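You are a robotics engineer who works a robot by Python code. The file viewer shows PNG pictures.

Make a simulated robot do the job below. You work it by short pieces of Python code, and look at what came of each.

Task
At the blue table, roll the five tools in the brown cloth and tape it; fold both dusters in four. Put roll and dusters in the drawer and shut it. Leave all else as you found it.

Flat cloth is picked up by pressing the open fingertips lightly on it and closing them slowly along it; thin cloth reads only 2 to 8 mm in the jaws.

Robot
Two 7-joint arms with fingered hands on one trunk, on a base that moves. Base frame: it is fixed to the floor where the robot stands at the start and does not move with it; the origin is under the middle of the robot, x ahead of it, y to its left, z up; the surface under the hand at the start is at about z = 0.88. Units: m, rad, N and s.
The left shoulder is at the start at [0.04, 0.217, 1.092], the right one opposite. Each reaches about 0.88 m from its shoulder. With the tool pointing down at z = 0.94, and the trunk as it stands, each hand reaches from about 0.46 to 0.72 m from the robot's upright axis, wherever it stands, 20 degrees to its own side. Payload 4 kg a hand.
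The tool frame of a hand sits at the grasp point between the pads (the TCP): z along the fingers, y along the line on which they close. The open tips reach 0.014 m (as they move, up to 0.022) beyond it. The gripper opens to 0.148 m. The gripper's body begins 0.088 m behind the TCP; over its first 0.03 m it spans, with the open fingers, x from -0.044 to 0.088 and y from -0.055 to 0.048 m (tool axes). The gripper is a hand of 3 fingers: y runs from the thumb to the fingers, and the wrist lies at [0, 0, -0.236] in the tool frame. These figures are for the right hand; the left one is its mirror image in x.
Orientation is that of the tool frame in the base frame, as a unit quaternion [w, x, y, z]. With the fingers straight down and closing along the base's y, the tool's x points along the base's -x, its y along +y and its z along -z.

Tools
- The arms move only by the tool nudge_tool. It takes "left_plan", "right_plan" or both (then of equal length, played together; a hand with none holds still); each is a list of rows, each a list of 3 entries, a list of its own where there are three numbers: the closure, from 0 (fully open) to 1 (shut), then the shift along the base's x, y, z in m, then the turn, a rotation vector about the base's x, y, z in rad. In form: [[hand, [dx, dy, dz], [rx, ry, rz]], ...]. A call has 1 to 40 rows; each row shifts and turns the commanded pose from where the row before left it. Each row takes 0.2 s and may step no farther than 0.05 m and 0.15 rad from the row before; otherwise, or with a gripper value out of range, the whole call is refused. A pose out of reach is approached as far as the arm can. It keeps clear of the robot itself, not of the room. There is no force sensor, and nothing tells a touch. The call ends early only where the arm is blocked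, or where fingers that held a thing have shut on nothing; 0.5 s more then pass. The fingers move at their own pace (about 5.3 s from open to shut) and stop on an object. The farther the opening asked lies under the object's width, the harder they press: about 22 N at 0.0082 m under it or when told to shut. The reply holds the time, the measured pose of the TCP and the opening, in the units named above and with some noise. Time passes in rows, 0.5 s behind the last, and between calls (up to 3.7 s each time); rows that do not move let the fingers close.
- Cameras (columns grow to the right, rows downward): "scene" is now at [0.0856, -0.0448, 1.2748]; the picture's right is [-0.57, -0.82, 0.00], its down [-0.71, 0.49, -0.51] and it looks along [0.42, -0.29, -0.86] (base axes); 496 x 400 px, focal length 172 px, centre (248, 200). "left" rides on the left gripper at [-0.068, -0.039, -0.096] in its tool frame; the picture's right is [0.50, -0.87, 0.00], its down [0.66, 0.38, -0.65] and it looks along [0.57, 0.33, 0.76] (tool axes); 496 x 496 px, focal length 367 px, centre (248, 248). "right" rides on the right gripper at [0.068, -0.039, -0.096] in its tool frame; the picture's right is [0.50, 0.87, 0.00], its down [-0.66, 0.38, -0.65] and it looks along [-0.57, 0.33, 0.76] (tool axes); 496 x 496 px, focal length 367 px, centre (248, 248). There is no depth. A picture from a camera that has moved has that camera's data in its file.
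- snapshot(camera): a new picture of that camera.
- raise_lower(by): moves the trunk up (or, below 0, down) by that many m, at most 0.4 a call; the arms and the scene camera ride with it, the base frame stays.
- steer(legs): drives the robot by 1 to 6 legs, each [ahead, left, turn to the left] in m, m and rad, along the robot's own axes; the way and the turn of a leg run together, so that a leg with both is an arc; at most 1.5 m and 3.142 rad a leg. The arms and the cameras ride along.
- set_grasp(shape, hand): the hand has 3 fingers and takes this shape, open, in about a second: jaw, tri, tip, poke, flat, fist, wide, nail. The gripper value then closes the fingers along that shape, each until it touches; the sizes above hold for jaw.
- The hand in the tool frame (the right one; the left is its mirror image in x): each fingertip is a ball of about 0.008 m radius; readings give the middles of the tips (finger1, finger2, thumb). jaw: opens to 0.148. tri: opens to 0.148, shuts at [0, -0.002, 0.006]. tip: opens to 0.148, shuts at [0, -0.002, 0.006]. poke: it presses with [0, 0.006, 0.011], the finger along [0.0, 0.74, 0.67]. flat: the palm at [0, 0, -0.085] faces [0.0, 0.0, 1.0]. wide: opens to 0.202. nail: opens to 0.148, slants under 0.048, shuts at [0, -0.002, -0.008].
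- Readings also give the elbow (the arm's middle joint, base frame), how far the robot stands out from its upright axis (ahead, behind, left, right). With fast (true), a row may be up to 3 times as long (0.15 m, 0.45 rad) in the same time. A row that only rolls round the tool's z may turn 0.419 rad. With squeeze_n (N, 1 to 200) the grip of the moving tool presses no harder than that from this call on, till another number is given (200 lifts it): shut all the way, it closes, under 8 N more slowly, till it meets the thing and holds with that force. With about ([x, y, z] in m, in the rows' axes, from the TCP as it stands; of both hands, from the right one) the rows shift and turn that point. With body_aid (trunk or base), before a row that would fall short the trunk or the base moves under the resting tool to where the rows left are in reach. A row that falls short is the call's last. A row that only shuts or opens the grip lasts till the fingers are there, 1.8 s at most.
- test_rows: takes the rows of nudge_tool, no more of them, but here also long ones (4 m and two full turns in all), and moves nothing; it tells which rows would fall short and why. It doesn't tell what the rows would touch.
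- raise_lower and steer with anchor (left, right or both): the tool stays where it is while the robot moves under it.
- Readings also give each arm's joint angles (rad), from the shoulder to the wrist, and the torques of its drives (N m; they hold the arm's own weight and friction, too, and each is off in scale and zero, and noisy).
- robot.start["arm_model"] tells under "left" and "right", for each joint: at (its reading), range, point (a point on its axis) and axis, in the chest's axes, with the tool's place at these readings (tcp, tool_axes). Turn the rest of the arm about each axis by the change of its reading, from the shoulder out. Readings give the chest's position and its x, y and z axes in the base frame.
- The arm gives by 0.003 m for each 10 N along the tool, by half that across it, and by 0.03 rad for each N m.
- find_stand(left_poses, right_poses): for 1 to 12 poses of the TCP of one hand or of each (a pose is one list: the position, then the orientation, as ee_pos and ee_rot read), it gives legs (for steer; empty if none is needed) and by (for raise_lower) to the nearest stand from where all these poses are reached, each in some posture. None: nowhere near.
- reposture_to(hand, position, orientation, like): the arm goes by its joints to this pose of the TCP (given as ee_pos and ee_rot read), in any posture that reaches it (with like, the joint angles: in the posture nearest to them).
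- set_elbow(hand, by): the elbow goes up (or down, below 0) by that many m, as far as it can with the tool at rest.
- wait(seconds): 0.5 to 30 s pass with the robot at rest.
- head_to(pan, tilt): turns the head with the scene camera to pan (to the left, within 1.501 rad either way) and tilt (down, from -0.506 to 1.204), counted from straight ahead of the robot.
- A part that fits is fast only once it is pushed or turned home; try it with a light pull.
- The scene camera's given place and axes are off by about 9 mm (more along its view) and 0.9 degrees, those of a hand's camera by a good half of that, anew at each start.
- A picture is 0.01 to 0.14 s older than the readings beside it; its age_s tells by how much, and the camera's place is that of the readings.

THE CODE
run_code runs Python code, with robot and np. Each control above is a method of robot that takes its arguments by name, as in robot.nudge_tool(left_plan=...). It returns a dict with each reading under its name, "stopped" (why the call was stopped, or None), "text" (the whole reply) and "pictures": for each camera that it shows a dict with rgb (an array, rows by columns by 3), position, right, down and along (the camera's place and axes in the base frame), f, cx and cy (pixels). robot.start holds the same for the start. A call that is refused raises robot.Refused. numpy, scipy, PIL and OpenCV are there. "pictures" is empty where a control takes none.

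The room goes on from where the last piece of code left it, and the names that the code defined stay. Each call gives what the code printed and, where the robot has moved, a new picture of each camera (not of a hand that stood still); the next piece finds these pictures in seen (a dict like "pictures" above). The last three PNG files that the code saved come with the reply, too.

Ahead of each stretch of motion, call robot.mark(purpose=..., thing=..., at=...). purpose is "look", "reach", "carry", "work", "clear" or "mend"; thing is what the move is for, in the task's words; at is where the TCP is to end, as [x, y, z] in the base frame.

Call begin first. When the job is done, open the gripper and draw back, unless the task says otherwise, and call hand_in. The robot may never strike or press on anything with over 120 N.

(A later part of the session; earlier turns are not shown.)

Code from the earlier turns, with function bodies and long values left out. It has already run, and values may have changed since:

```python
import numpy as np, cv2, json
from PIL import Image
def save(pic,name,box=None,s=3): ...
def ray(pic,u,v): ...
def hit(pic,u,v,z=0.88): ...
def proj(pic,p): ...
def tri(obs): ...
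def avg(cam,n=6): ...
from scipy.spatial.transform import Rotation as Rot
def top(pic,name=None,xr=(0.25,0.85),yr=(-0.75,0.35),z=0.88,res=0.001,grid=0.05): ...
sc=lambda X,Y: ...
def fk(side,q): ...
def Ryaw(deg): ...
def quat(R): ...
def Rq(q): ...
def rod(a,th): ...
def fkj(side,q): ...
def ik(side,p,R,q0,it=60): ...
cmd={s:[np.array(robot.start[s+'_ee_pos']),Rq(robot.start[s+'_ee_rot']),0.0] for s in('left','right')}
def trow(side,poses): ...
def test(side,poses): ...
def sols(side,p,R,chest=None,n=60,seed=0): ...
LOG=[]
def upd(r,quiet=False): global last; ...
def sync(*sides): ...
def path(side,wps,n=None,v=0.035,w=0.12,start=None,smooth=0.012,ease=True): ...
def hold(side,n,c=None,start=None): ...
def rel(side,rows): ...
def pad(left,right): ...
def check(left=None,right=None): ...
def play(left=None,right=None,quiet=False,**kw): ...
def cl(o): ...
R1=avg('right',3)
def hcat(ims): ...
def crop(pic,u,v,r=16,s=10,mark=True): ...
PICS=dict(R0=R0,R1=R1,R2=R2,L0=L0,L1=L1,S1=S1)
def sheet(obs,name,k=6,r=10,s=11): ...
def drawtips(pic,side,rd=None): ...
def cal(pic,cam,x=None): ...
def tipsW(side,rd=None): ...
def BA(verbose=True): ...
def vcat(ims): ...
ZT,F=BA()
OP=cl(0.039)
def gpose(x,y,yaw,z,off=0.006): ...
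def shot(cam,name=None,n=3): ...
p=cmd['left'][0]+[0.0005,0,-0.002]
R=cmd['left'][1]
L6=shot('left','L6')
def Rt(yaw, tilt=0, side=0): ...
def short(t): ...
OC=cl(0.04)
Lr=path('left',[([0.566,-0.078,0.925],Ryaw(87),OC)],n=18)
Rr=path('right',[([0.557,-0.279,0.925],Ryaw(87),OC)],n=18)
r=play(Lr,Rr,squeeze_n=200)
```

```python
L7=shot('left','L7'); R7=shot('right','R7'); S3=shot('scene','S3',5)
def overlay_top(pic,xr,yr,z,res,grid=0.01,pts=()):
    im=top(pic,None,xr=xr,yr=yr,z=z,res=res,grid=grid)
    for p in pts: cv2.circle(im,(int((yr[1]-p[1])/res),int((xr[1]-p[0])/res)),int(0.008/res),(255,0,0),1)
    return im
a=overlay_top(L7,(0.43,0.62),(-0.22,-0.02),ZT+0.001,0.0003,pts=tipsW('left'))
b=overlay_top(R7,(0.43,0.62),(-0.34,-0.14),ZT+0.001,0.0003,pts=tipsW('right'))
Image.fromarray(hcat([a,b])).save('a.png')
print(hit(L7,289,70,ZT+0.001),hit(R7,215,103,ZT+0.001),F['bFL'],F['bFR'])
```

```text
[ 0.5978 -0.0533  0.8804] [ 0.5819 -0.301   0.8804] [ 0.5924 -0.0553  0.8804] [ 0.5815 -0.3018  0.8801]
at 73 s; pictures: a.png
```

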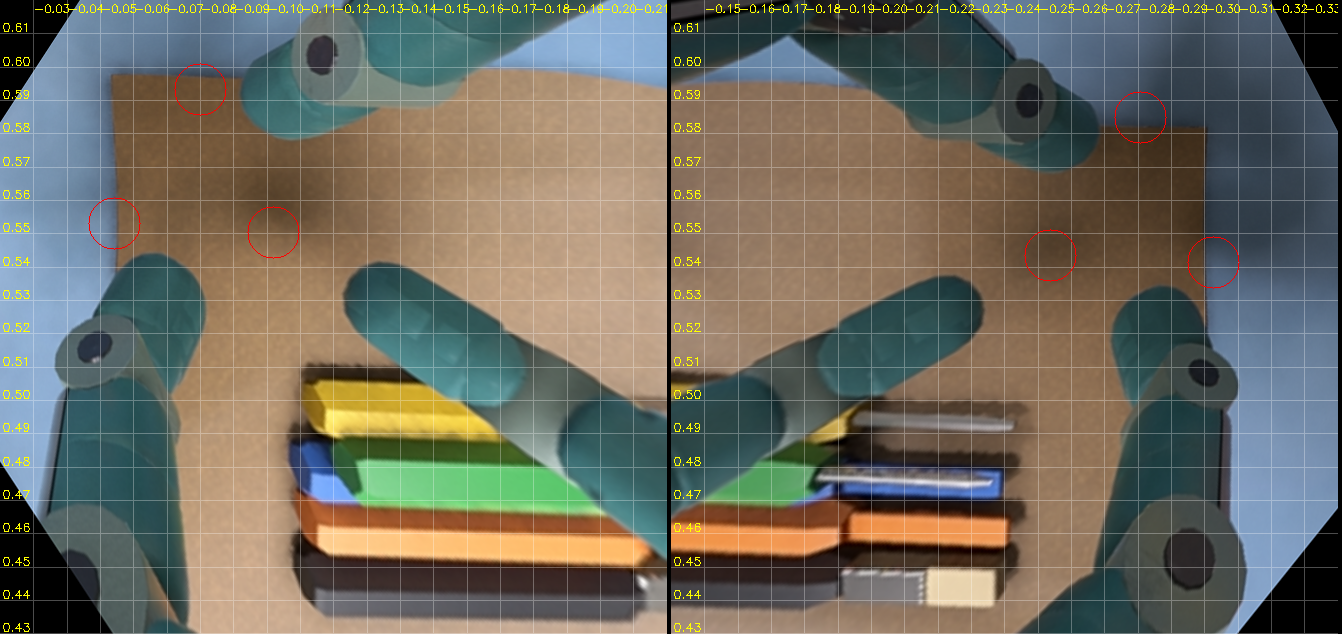

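```python
def tipT(side,i,o):
    r=(o+0.016)/2; s=1 if side=='right' else -1
    return np.array([[s*0.866*r,0.5*r,0.006],[-s*0.866*r,0.5*r,0.006],[0,-r,0.006]][i])
def tcp_for(side,i,o,pt,R): return np.array(pt)-R@tipT(side,i,o)
def pinch_rows(side,i,o0,pt,R,step=0.004):
    rows=[]
    for o in np.arange(o0-step,0.0115,-step): rows.append((tcp_for(side,i,o,pt,R),R,cl(o)))
    for o in(0.007,0.003,0.0): rows.append((tcp_for(side,i,o,pt,R),R,1.0))
    return rows
sync()
RP=Rt(87,4); ZP=0.8868
aL=np.array([0.5835,-0.106,ZP]); aR=np.array([0.572,-0.249,ZP])
pL=tcp_for('left',1,0.04,aL,RP); pR=tcp_for('right',1,0.04,aR,RP)
Lr=path('left',[(pL+[0,0,0.012],RP,OC),(pL,RP,OC)],n=7,smooth=0.004)
Rr=path('right',[(pR+[0,0,0.012],RP,OC),(pR,RP,OC)],n=7,smooth=0.004)
PL=pinch_rows('left',1,0.04,aL,RP); PR=pinch_rows('right',1,0.04,aR,RP)
print(pL,pR,PL[-1][0],PR[-1][0])
ex=lambda P:[(P[-1][0]+[-0.06,0,0.06],RP,1),(P[-1][0]+[-0.15,0,0.0],Ryaw(87),1)]
t=check(Lr+PL+ex(PL),Rr+PR+ex(PR)); print(t)
if 'every row' in t: r=play(Lr,Rr)
```

```text
[ 0.5983 -0.0825  0.8938] [ 0.5843 -0.2739  0.8938] [ 0.5874 -0.0993  0.8931] [ 0.5752 -0.2561  0.8931]
every row is in reach
left fingertips at the last pose, as now bent (base frame): [[0.424, -0.075, 0.888], [0.422, -0.122, 0.887], [0.465, -0.101, 0.887]]
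right fingertips at the last pose, as now bent (base frame): [[0.409, -0.279, 0.887], [0.412, -0.231, 0.887], [0.453, -0.257, 0.887]]
t=75.0 stopped: None | base [-0.0804, -0.1693, 0.0] chest [-0.0745, -0.1696, 1.0912]
  left [ 0.598  -0.0825  0.8959] err mm [-0.3 -0.   2.1] rot [-0.3  0.2 -0.2] open 0.04 q [ 1.71  0.06 -1.82  0.63 -1.88  1.78 -0.06]
     tips [[0.586, -0.0573, 0.889], [0.5848, -0.1061, 0.8899], [0.626, -0.0838, 0.8912]] tau [24.68, -1.35, 2.0, -2.37, -0.09, -0.1, -0.08]
  right [ 0.5834 -0.2742  0.8967] err mm [-0.9 -0.3  2.9] rot [-0.1  0.  -0. ] open 0.0396 q [ 1.72  0.16 -1.78  0.83 -1.94  1.78  0.15]
     tips [[0.5685, -0.2978, 0.8898], [0.5717, -0.2489, 0.8898], [0.612, -0.276, 0.8927]] tau [19.4, -0.4, 4.54, -1.66, 0.17, -0.05, -0.04]
at 75 s; pictures: scene, right, left
```

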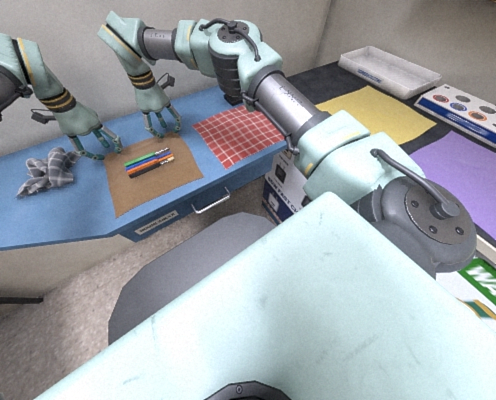

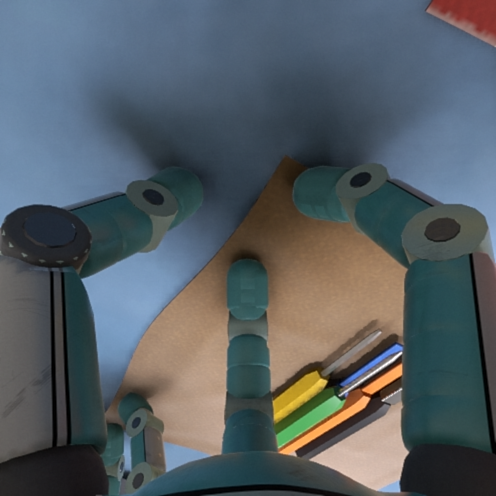

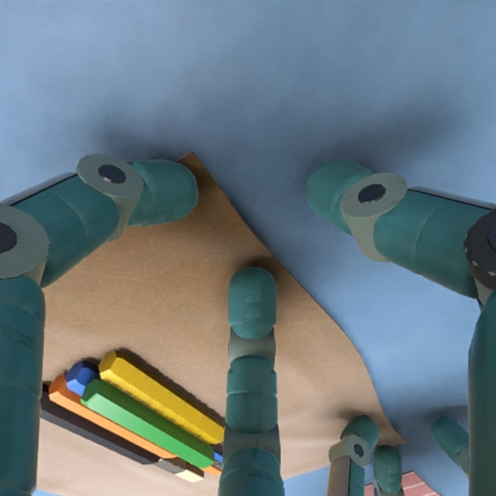

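```python
ZP=0.8884
aL[2]=ZP; aR[2]=ZP-0.0002
PL=pinch_rows('left',1,0.04,aL,RP); PR=pinch_rows('right',1,0.04,aR,RP)
robot.mark(purpose='work',thing='far edge of the brown cloth',at=PL[-1][0].tolist())
r=play(PL+PL[-1:],PR+PR[-1:])
```

```text
t=77.8 stopped: None | base [-0.0804, -0.1693, 0.0] chest [-0.0745, -0.1694, 1.0911]
  left [ 0.5868 -0.0991  0.8961] err mm [-0.6  0.2  1.4] rot [-0.1  0.2 -0.2] open 0.0 q [ 1.72  0.07 -1.81  0.72 -1.89  1.77  0.03]
     tips [[0.5841, -0.0909, 0.8891], [0.5846, -0.1043, 0.8894], [0.5938, -0.099, 0.8904]] tau [24.88, -0.3, 2.61, -2.35, 0.07, -0.07, -0.04]
  right [ 0.5747 -0.2556  0.8976] err mm [-0.5  0.5  3.1] rot [ 0.  -0.1  0. ] open 0.0 q [ 1.72  0.15 -1.77  0.88 -1.95  1.78  0.21]
     tips [[0.572, -0.2611, 0.8905], [0.5716, -0.2497, 0.8906], [0.5803, -0.2559, 0.8912]] tau [18.5, -0.18, 4.84, -0.95, 0.37, 0.04, 0.06]
at 78 s; pictures: scene, right, left
```

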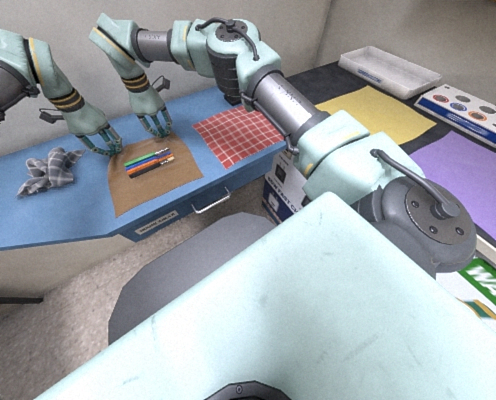

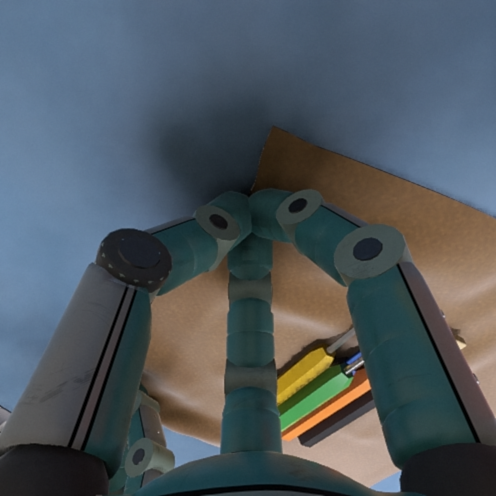

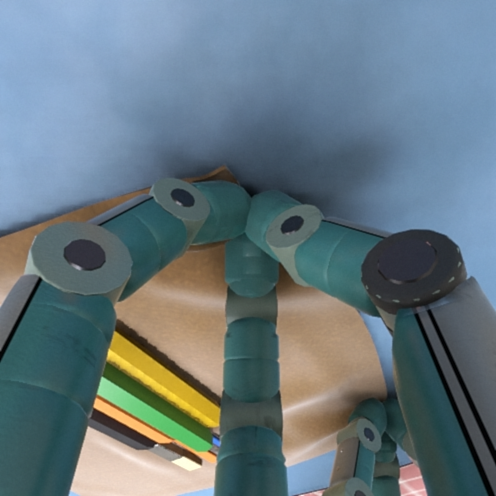

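```python
L8=shot('left','L8'); R8=shot('right','R8'); S4=shot('scene','S4',6)
Image.fromarray(hcat([cv2.resize(L8['rgb'][120:496,60:460],None,fx=1.8,fy=1.8,interpolation=cv2.INTER_CUBIC),cv2.resize(R8['rgb'][100:476,60:460],None,fx=1.8,fy=1.8,interpolation=cv2.INTER_CUBIC)])).save('a.png')
save(S4,'b.png',(80,105,220,225),8)
print(hit(L8,226,165,ZT+0.002),hit(R8,273,126,ZT+0.002))
```

```text
[ 0.5911 -0.0796  0.8814] [ 0.5831 -0.2892  0.8814]
at 78 s; pictures: a.png, b.png
```

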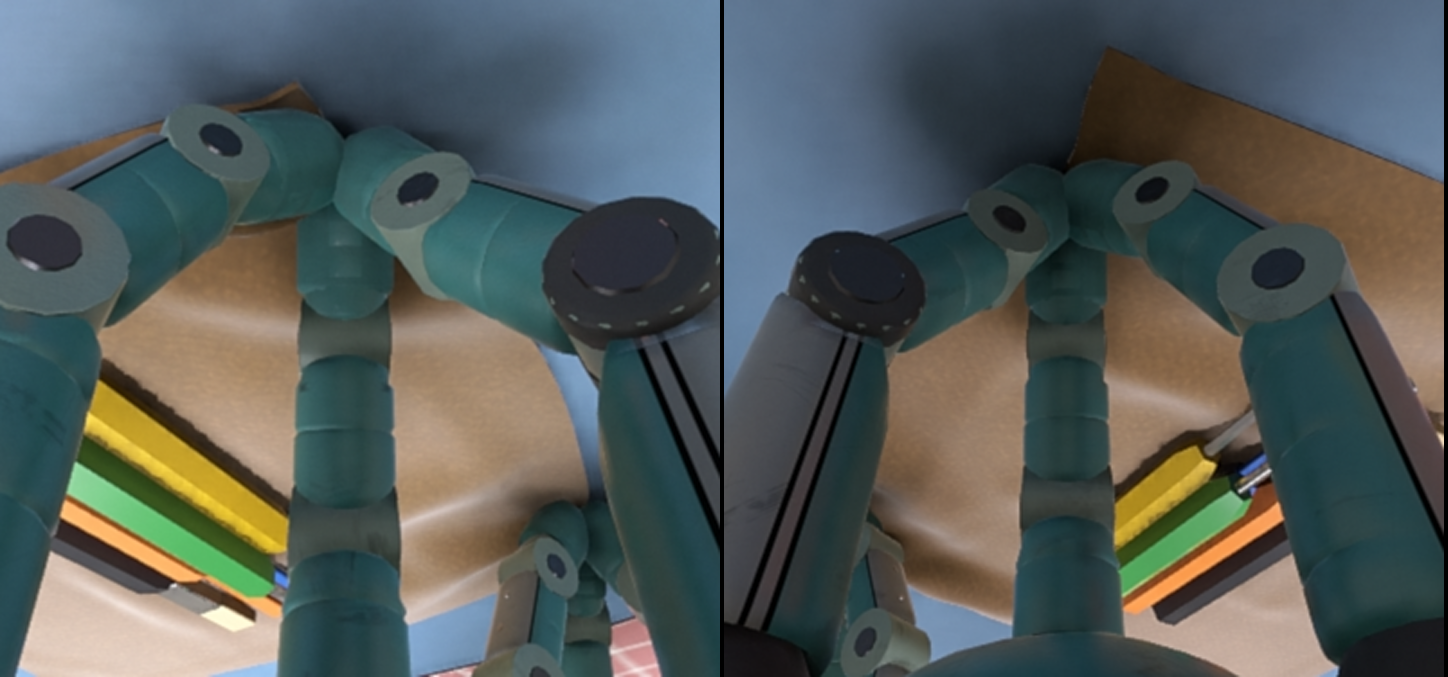

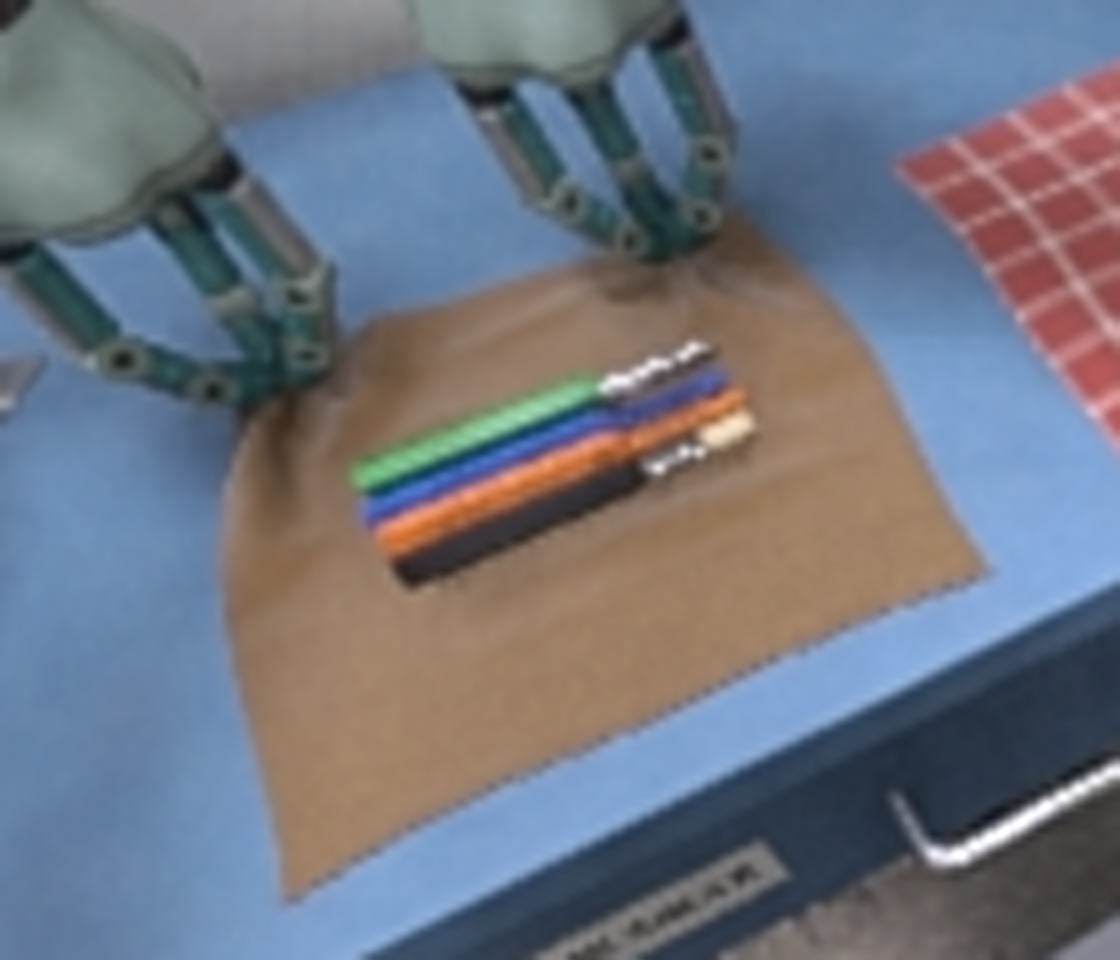

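```python
def hitx(pic,u,v,x):
    o,d=ray(pic,u,v); return o+d*(x-o[0])/d[0]
for X,Y in[(335,355),(355,333),(375,320),(410,308),(460,295),(520,272),(580,257)]:
    print([hitx(S4,80+X/8,105+Y/8,x).round(3).tolist() for x in(0.575,0.59)])
for X,Y in[(540,345),(560,385),(575,420),(585,460),(587,495)]:
    print('L',[hit(L8,60+X/1.8,120+Y/1.8,z).round(3).tolist() for z in(0.882,0.895,0.91)])
save(R8,'a.png',(100,330,260,496),6)
```

```text
[[0.575, -0.121, 0.889], [0.59, -0.119, 0.878]]
[[0.575, -0.132, 0.894], [0.59, -0.13, 0.884]]
[[0.575, -0.141, 0.896], [0.59, -0.139, 0.886]]
[[0.575, -0.154, 0.896], [0.59, -0.153, 0.885]]
[[0.575, -0.173, 0.893], [0.59, -0.172, 0.883]]
[[0.575, -0.197, 0.893], [0.59, -0.197, 0.882]]
[[0.575, -0.221, 0.889], [0.59, -0.221, 0.879]]
L [[0.599, -0.172, 0.882], [0.602, -0.155, 0.895], [0.605, -0.137, 0.91]]
L [[0.598, -0.19, 0.882], [0.6, -0.171, 0.895], [0.604, -0.15, 0.91]]
L [[0.595, -0.207, 0.882], [0.598, -0.187, 0.895], [0.602, -0.163, 0.91]]
L [[0.591, -0.229, 0.882], [0.594, -0.206, 0.895], [0.598, -0.179, 0.91]]
L [[0.584, -0.248, 0.882], [0.589, -0.223, 0.895], [0.594, -0.194, 0.91]]
at 78 s; pictures: a.png
```

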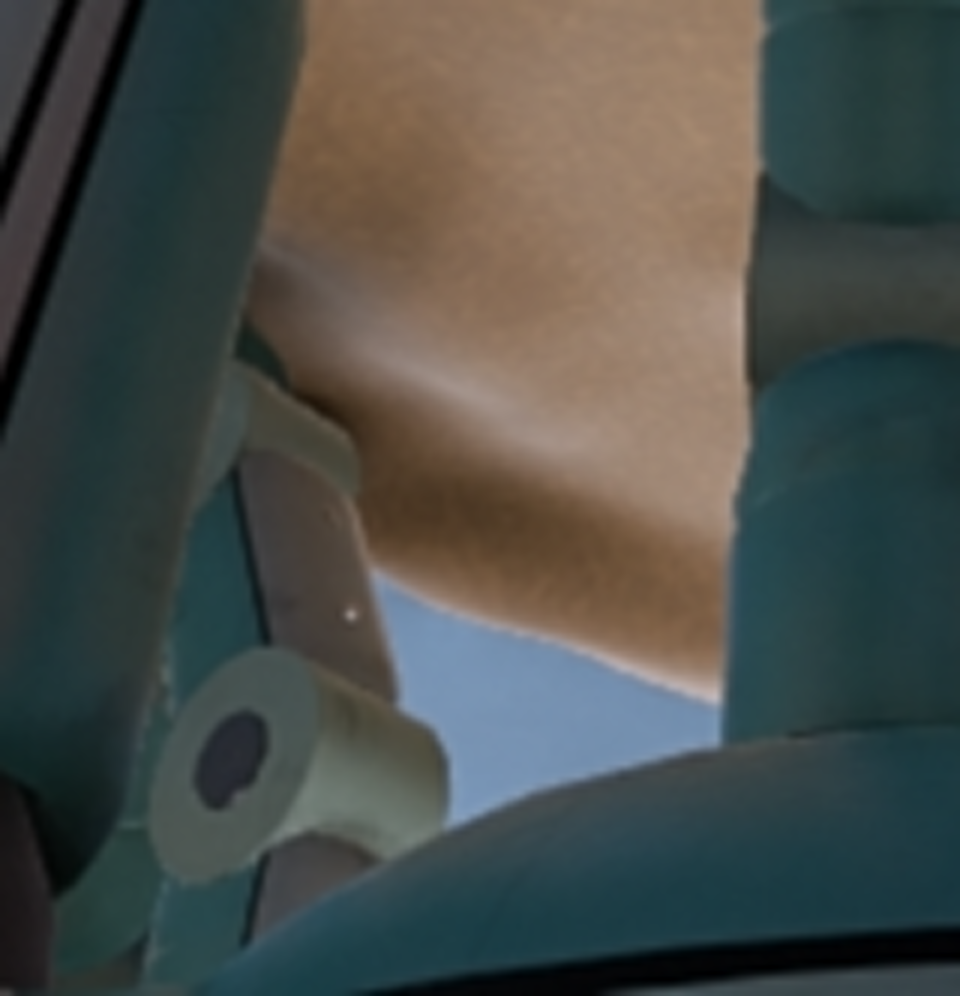

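```python
Lr=path('left',[(cmd['left'][0]+[-0.002,0,0.022],None,1)],n=4)
Rr=path('right',[(cmd['right'][0]+[-0.002,0,0.022],None,1)],n=4)
r=play(Lr,Rr)
S5=shot('scene','S5',6); save(S5,'b.png',(80,105,220,225),8)
```

```text
t=79.2 stopped: None | base [-0.0804, -0.1693, 0.0] chest [-0.0733, -0.1695, 1.0911]
  left [ 0.5855 -0.0995  0.916 ] err mm [ 0.1 -0.2 -0.7] rot [-0.1  0.2 -0.2] open 0.0 q [ 1.75  0.07 -1.81  0.73 -1.88  1.8   0.02]
     tips [[0.5839, -0.0905, 0.908], [0.5821, -0.1048, 0.909], [0.5925, -0.0994, 0.9103]] tau [28.09, -0.36, 2.48, -2.64, 0.0, -0.14, -0.06]
  right [ 0.5727 -0.2557  0.917 ] err mm [-0.5  0.4  0.5] rot [-0.1  0.1 -0. ] open 0.0 q [ 1.76  0.16 -1.78  0.89 -1.94  1.81  0.2 ]
     tips [[0.57, -0.262, 0.9099], [0.569, -0.2494, 0.9098], [0.5804, -0.2562, 0.9101]] tau [22.42, -0.03, 5.83, -2.03, -0.02, -0.01, -0.01]
at 80 s; pictures: scene, right, left, b.png
```

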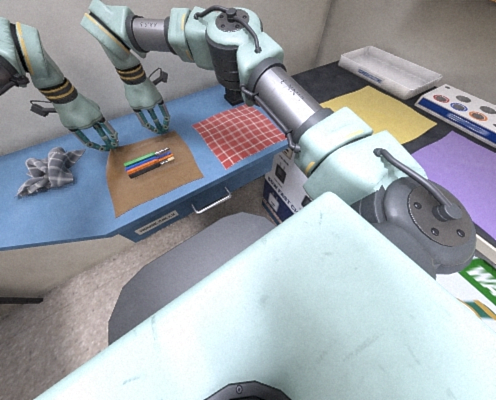

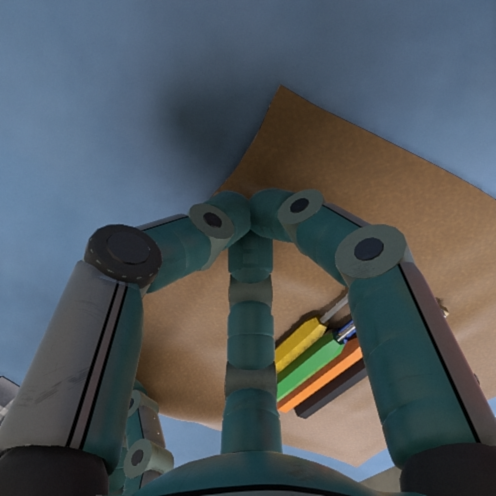

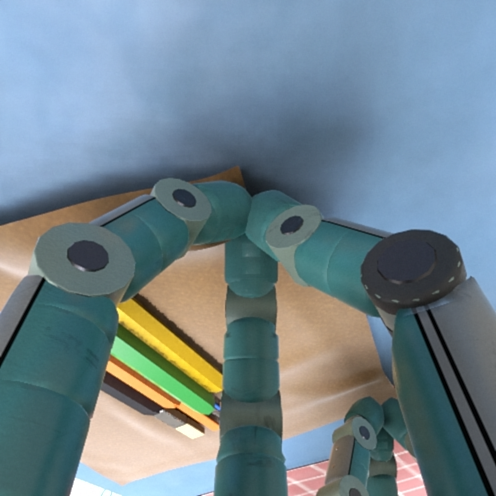

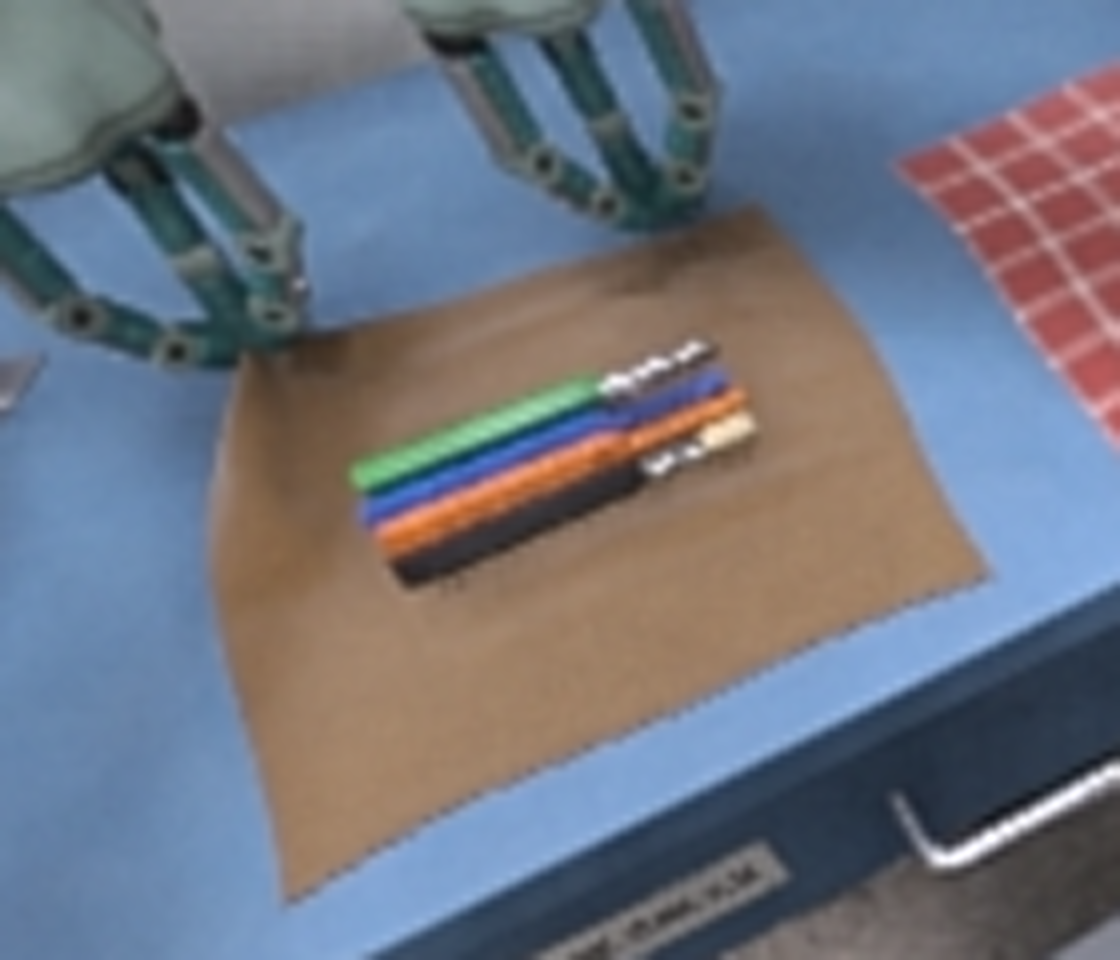

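```python
R9=shot('right','R9'); c=hit(R9,281,85,ZT+0.002); print('corner',c)
sync('right')
o0=0.056
RP=Rt(87,3)
aO=np.array([c[0]-0.010,c[1]+0.005,0.8890])   # outer finger
pR=tcp_for('right',0,o0,aO,RP)
robot.mark(purpose='mend',thing='far right corner of the brown cloth',at=pR.tolist())
Rr=path('right',[(pR+[0,0,0.015],RP,cl(o0))],n=9)
Rr+=path('right',[(pR,RP,cl(o0))],n=4,start=Rr[-1])
print(check(None,Rr))
r=play(None,Rr)
```

```text
corner [ 0.5824 -0.2976  0.8814]
every row is in reach
right fingertips at the last pose, as now bent (base frame): [[0.588, -0.269, 0.889], [0.588, -0.256, 0.888], [0.599, -0.263, 0.889]]
t=83.5 stopped: None | base [-0.0804, -0.1693, 0.0] chest [-0.0734, -0.1694, 1.0911]
  left [ 0.5855 -0.0995  0.9161] err mm [ 0.1 -0.2 -0.6] rot [-0.1  0.2 -0.2] open 0.0 q [ 1.75  0.07 -1.81  0.73 -1.88  1.8   0.02]
     tips [[0.5839, -0.0905, 0.9081], [0.5821, -0.1048, 0.9091], [0.5925, -0.0994, 0.9104]] tau [27.6, 0.03, 2.5, -2.33, -0.08, -0.04, -0.01]
  right [ 0.5922 -0.2629  0.8972] err mm [ 0.6 -0.5  1.3] rot [-0.2 -0.1 -0. ] open 0.0547 q [ 1.71  0.09 -1.8   0.68 -1.92  1.81  0.06]
     tips [[0.5726, -0.2928, 0.8903], [0.5766, -0.2309, 0.891], [0.6284, -0.2645, 0.8931]] tau [20.94, 0.94, 4.53, -1.24, -0.08, -0.2, 0.06]
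at 84 s; pictures: scene, right
```

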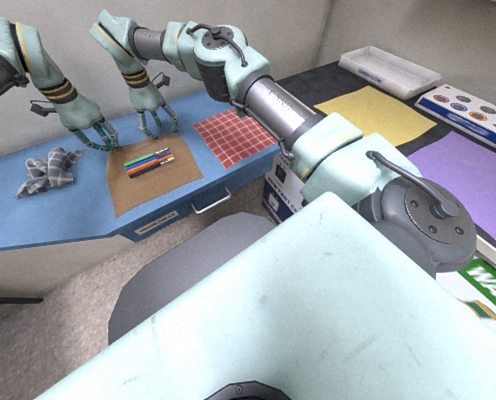

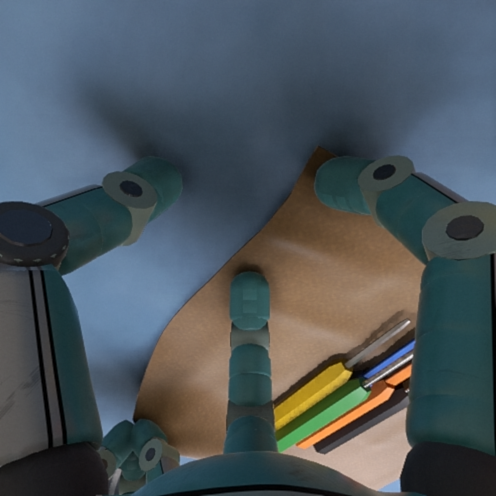

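```python
def pinch2(side,p0,R,o0,ops,kx=1.0,ky=0.0):
    # keeps the fingers' line in place (kx=1) and shifts along tool x by ky of the finger travel
    rows=[]
    for o in ops:
        dr=(o0-max(o,0))/2
        rows.append((p0+R@np.array([ky*0.866*dr,kx*0.5*dr,0]),R,cl(o) if o>0.0115 else 1.0))
    return rows
p0=cmd['right'][0].copy()+[0,0,0.0002]
r=play(None,pinch2('right',p0,RP,o0,np.arange(0.052,0.027,-0.004),1,-0.4))
```

```text
t=85.5 stopped: None | base [-0.0804, -0.1693, 0.0] chest [-0.0733, -0.1694, 1.0911]
  left [ 0.5851 -0.0991  0.9166] err mm [-0.3  0.2 -0.1] rot [-0.1  0.2 -0.2] open 0.0 q [ 1.75  0.07 -1.81  0.73 -1.88  1.8   0.02]
     tips [[0.5835, -0.0901, 0.9086], [0.5817, -0.1044, 0.9096], [0.5921, -0.099, 0.9109]] tau [26.71, 0.19, 2.9, -2.31, -0.11, -0.02, -0.04]
  right [ 0.5851 -0.2576  0.8954] err mm [ 0.2 -0.4 -0.4] rot [-0.2 -0.1 -0. ] open 0.027 q [ 1.71  0.1  -1.79  0.75 -1.92  1.8   0.12]
     tips [[0.575, -0.2736, 0.8904], [0.5756, -0.2412, 0.8898], [0.6067, -0.2582, 0.8901]] tau [22.4, 0.75, 5.27, -1.32, -0.03, 0.03, 0.06]
at 85 s; pictures: scene, right
```

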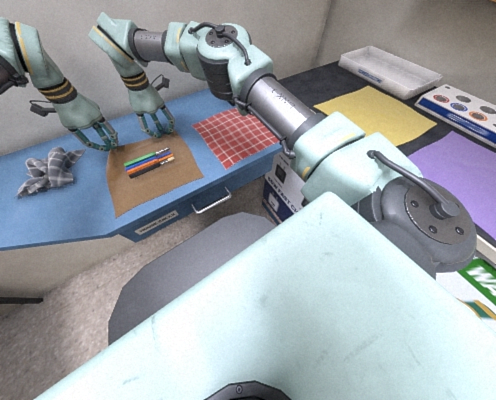

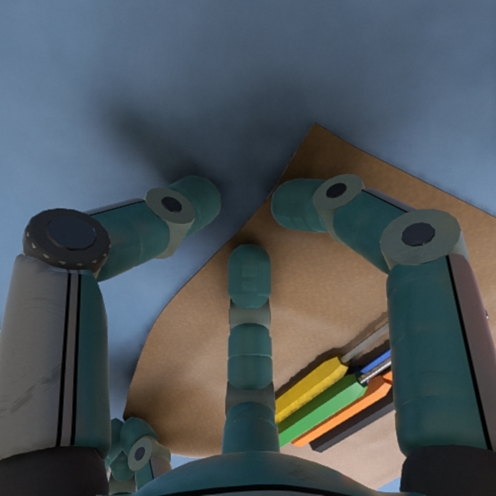

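```python
R10=shot('right','R10'); print('corner',hit(R10,316,122,ZT+0.002))
for r in LOG[-8:]:
    print(r['clock'],'L',r['left_ee_pos'][2],r['left_opening'],np.array(r['left_fingertips'])[:,2],r['left_joint torques'][:4],'| R',r['right_ee_pos'][2],r['right_opening'],np.array(r['right_fingertips']).round(4).tolist(),r['right_joint torques'][:4])
L9=shot('left','L9')
save(L9,'a.png',(150,130,350,300),6)
save(R10,'b.png',(90,330,250,496),6)
```

```text
corner [ 0.582  -0.2998  0.8814]
65.0 L 0.9606 0.1418 [0.0068 0.0067 0.0072] [26.61, 0.01, 3.01, -3.17] | R 0.9599 0.0374 [[0.0246, 0.0136, -0.0074], [-0.0241, 0.0138, -0.0084], [0.0001, -0.0283, -0.0077]] [21.0, -0.59, 6.58, -2.01]
65.9 L 0.9606 0.148 [0.0063 0.0057 0.0059] [26.71, 0.07, 3.45, -2.15] | R 0.9598 0.1364 [[0.0676, 0.0388, 0.0069], [-0.0684, 0.039, 0.006], [0.0005, -0.0787, 0.0067]] [21.15, -0.81, 6.67, -2.05]
73.0 L 0.9249 0.0403 [0.0057 0.0057 0.0066] [27.07, -0.02, 2.92, -3.32] | R 0.9247 0.0392 [[0.0243, 0.0141, 0.006], [-0.0245, 0.0144, 0.0058], [0.0003, -0.0283, 0.006]] [22.67, 0.8, 6.06, -1.59]
75.0 L 0.8959 0.04 [0.0059 0.0053 0.0066] [24.68, -1.35, 2.0, -2.37] | R 0.8967 0.0396 [[0.0243, 0.0141, 0.006], [-0.0247, 0.0135, 0.0059], [0.0003, -0.0283, 0.006]] [19.4, -0.4, 4.54, -1.66]
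77.8 L 0.8961 0.0 [0.0068 0.0066 0.0062] [24.88, -0.3, 2.61, -2.35] | R 0.8976 0.0 [[0.0056, 0.0029, 0.0069], [-0.0057, 0.0039, 0.0067], [0.0, -0.0051, 0.0068]] [18.5, -0.18, 4.84, -0.95]
79.2 L 0.916 0.0 [0.0078 0.0068 0.0062] [28.09, -0.36, 2.48, -2.64] | R 0.917 0.0 [[0.0064, 0.0028, 0.0069], [-0.0061, 0.0045, 0.0069], [0.0001, -0.0072, 0.0074]] [22.42, -0.03, 5.83, -2.03]
83.5 L 0.9161 0.0 [0.0078 0.0068 0.0062] [27.6, 0.03, 2.5, -2.33] | R 0.8972 0.0547 [[0.0309, 0.0184, 0.006], [-0.0312, 0.0176, 0.0051], [-0.0003, -0.036, 0.006]] [20.94, 0.94, 4.53, -1.24]
85.5 L 0.9166 0.0 [0.0078 0.0068 0.0062] [26.71, 0.19, 2.9, -2.31] | R 0.8954 0.027 [[0.0165, 0.0095, 0.0046], [-0.0159, 0.0106, 0.005], [-0.0006, -0.0213, 0.0065]] [22.4, 0.75, 5.27, -1.32]
at 85 s; pictures: a.png, b.png
```

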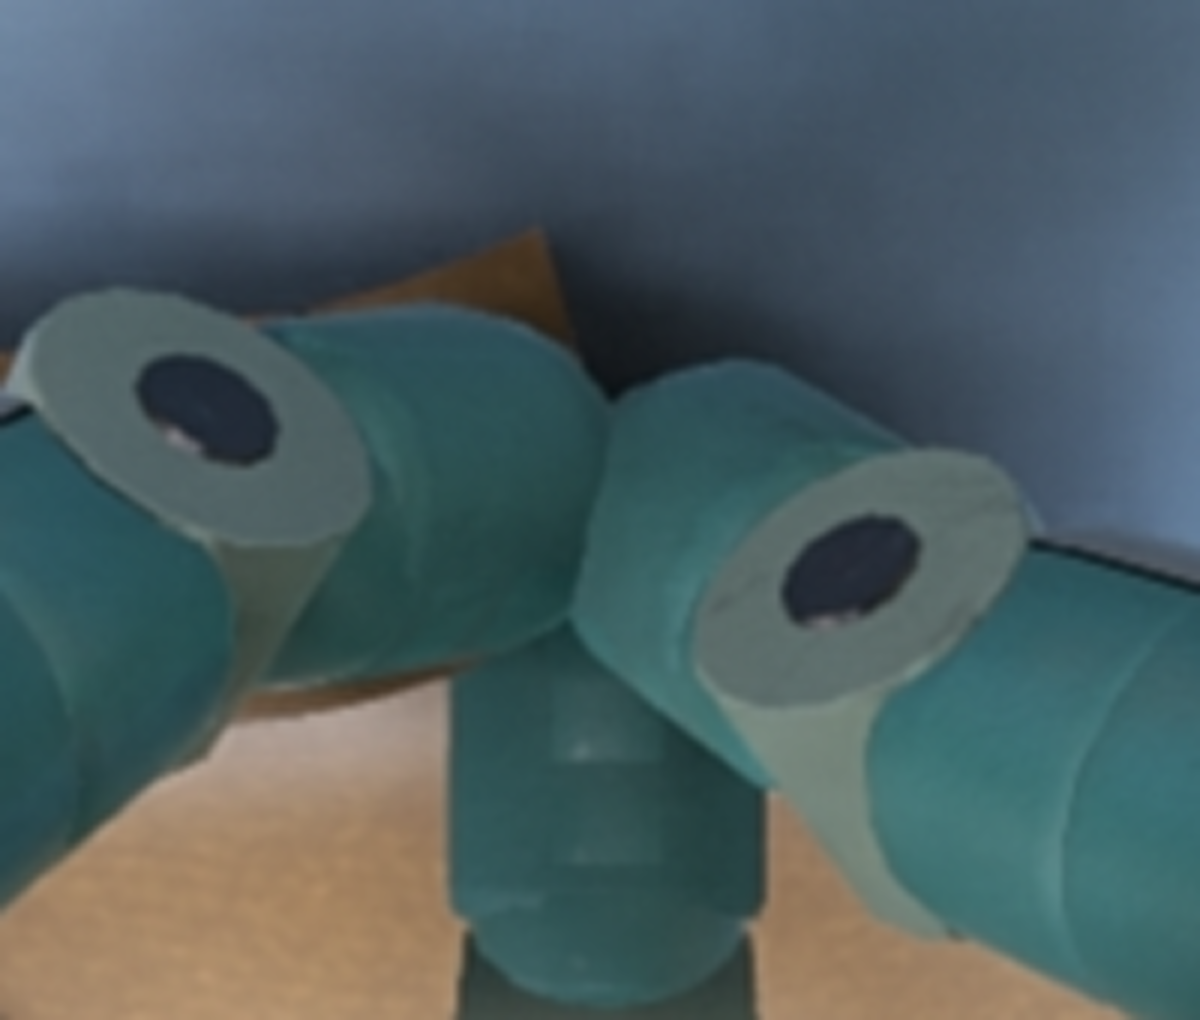

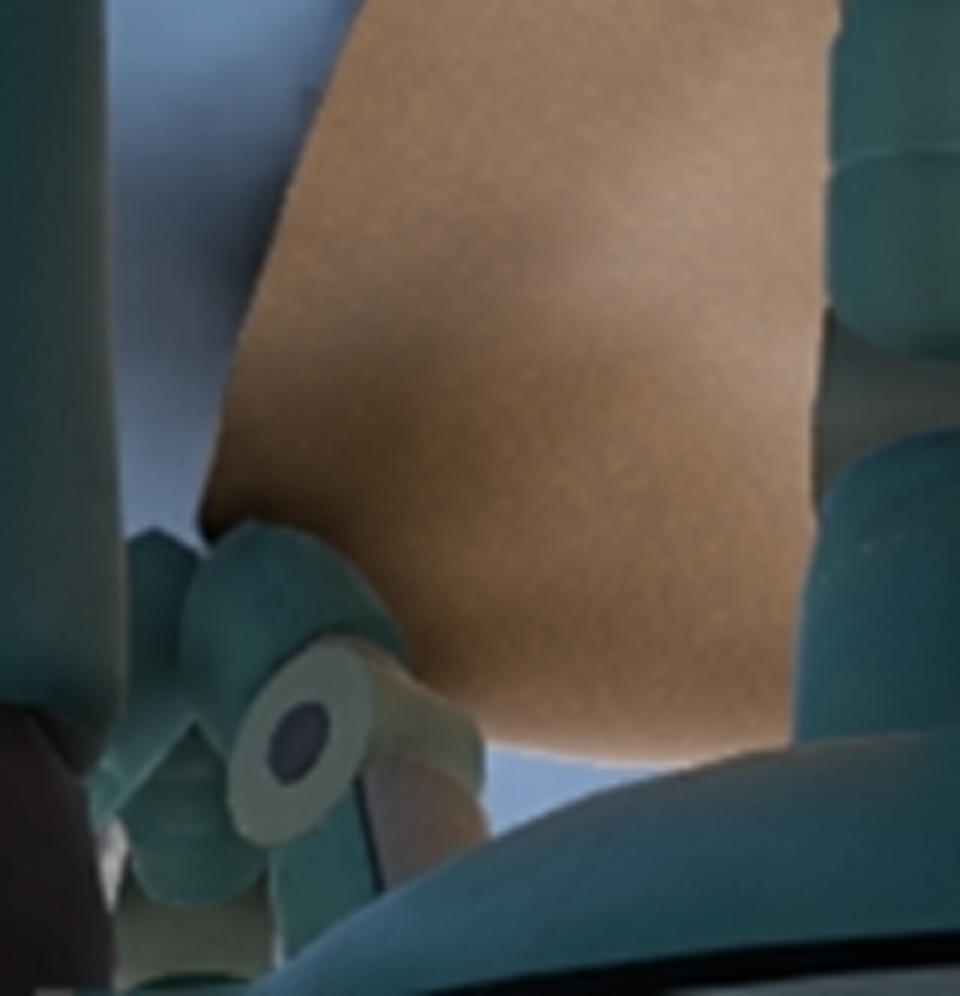

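```python
save(PICS['R4'],'a.png',(80,300,340,480),5)
save(PICS['L4'],'b.png',(0,230,240,420),5)
save(PICS['L2'],'c.png',(0,0,220,390),3)
```

```text
at 85 s; pictures: a.png, b.png, c.png
```

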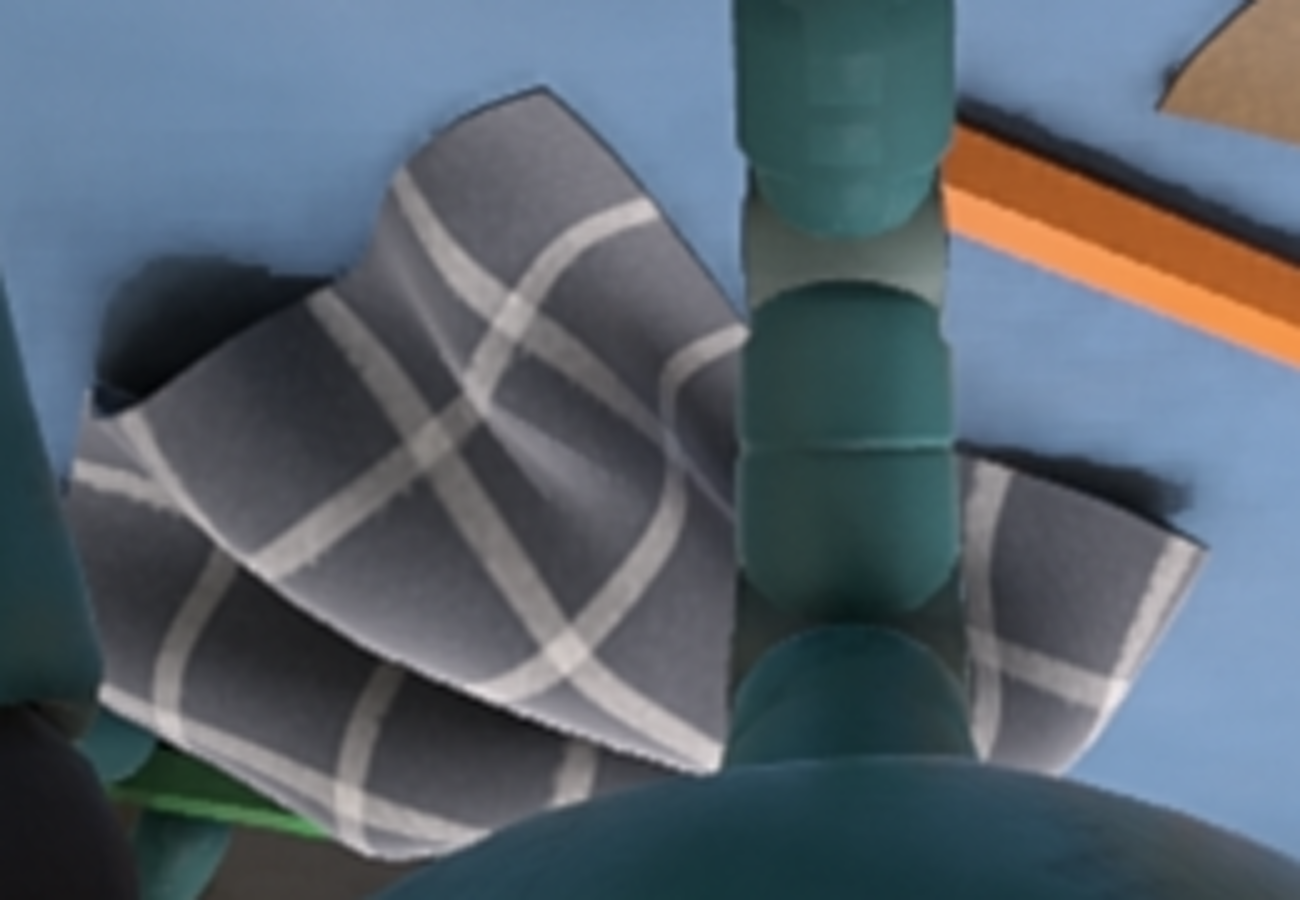

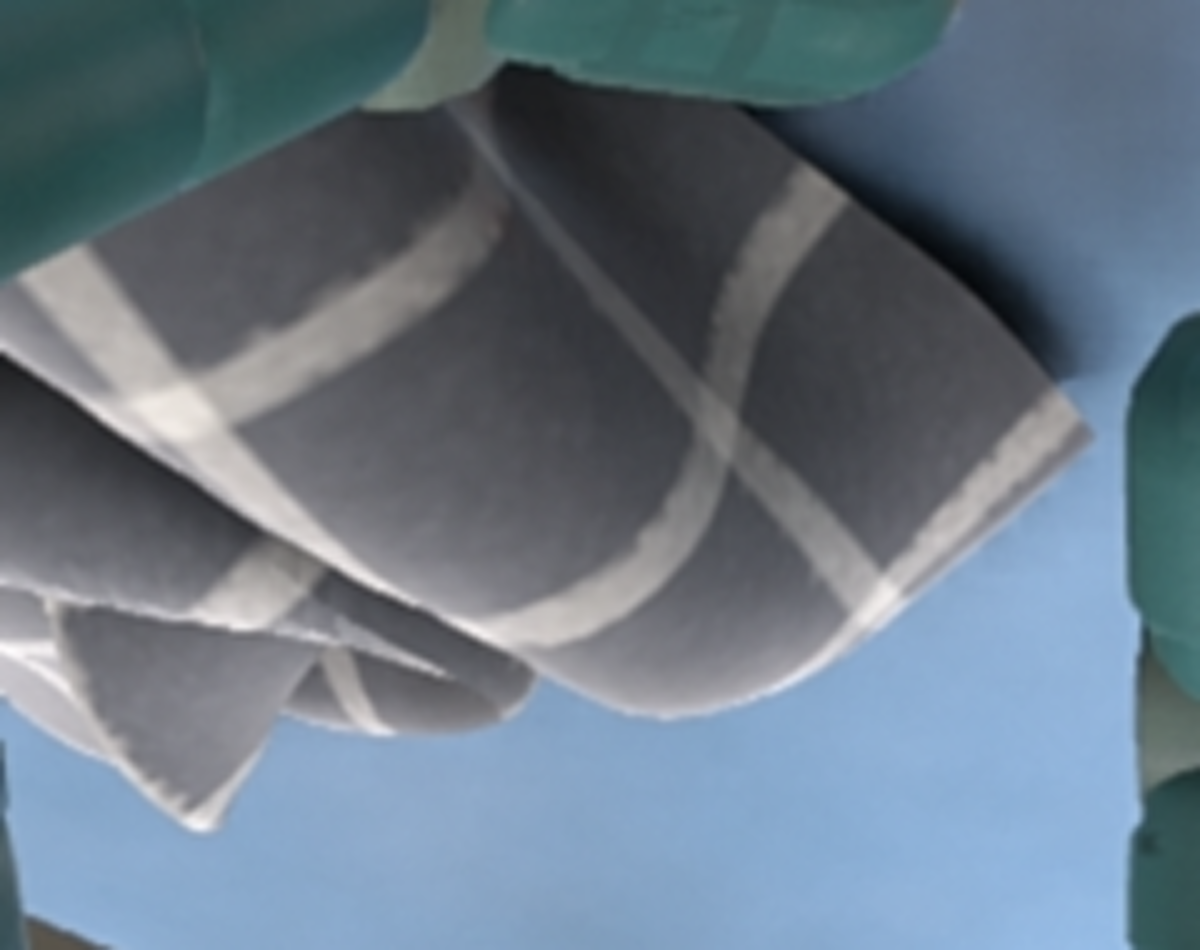

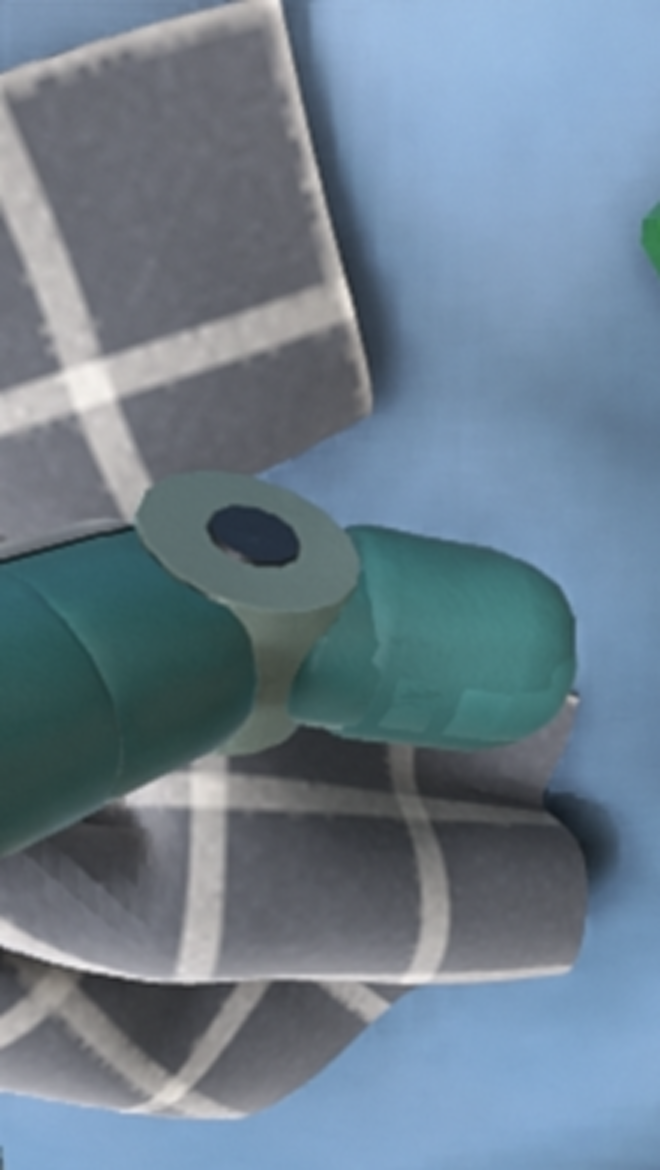

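```python
c=np.array([0.582,-0.2998]); RP=Rt(87,2.5)
aO=np.array([c[0]-0.011,c[1]+0.006,0.8876])
pR=tcp_for('right',0,o0,aO,RP)
p=cmd['right'][0]
Rr=[(p+[0,0,0.005],RP,cmd['right'][2])]
Rr+=path('right',[(pR+[0,0,0.007],RP,cl(o0))],n=6,start=Rr[-1],ease=False)
Rr+=path('right',[(pR,RP,cl(o0))],n=3,start=Rr[-1],ease=False)
r=play(None,Rr)
R11=shot('right','R11')
r=play(None,pinch2('right',pR,RP,o0,np.arange(0.052,0.035,-0.004),1,-0.4))
R12=shot('right','R12')
Image.fromarray(hcat([cv2.resize(x['rgb'][80:380,150:420],None,fx=2.5,fy=2.5,interpolation=cv2.INTER_CUBIC) for x in(R11,R12)])).save('a.png')
```

```text
t=87.7 stopped: None | base [-0.0804, -0.1693, 0.0] chest [-0.074, -0.1694, 1.0912]
  left [ 0.5849 -0.0991  0.9169] err mm [-0.5  0.2  0.2] rot [-0.1  0.2 -0.2] open 0.0 q [ 1.75  0.07 -1.81  0.73 -1.88  1.8   0.02]
     tips [[0.5833, -0.0901, 0.9089], [0.5815, -0.1044, 0.9099], [0.5919, -0.099, 0.9112]] tau [26.84, -0.87, 3.12, -3.33, -0.04, -0.05, -0.09]
  right [ 0.5905 -0.264   0.8967] err mm [ 0.2 -0.4  2.3] rot [-0.  -0.2 -0. ] open 0.0551 q [ 1.71  0.09 -1.8   0.68 -1.92  1.82  0.05]
     tips [[0.5717, -0.2947, 0.8894], [0.5735, -0.2314, 0.8898], [0.6268, -0.2667, 0.8925]] tau [19.64, 0.73, 4.03, -1.02, 0.1, -0.05, 0.05]
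t=89.3 stopped: None | base [-0.0804, -0.1693, 0.0] chest [-0.0737, -0.1694, 1.0912]
  left [ 0.5851 -0.099   0.9168] err mm [-0.3  0.3  0.1] rot [-0.1  0.2 -0.2] open 0.0 q [ 1.75  0.07 -1.81  0.73 -1.88  1.8   0.02]
     tips [[0.5835, -0.09, 0.9088], [0.5817, -0.1043, 0.9098], [0.5921, -0.0989, 0.9111]] tau [26.77, -0.28, 3.18, -3.19, -0.08, -0.06, 0.01]
  right [ 0.5858 -0.2608  0.8954] err mm [ 0.3 -0.9  1.2] rot [ 0.1 -0.2  0. ] open 0.036 q [ 1.71  0.1  -1.79  0.73 -1.92  1.8   0.1 ]
     tips [[0.5732, -0.2806, 0.8896], [0.5748, -0.2397, 0.8897], [0.611, -0.2622, 0.8902]] tau [20.62, -0.18, 4.28, -1.56, 0.29, 0.18, -0.02]
at 90 s; pictures: scene, right, a.png
```

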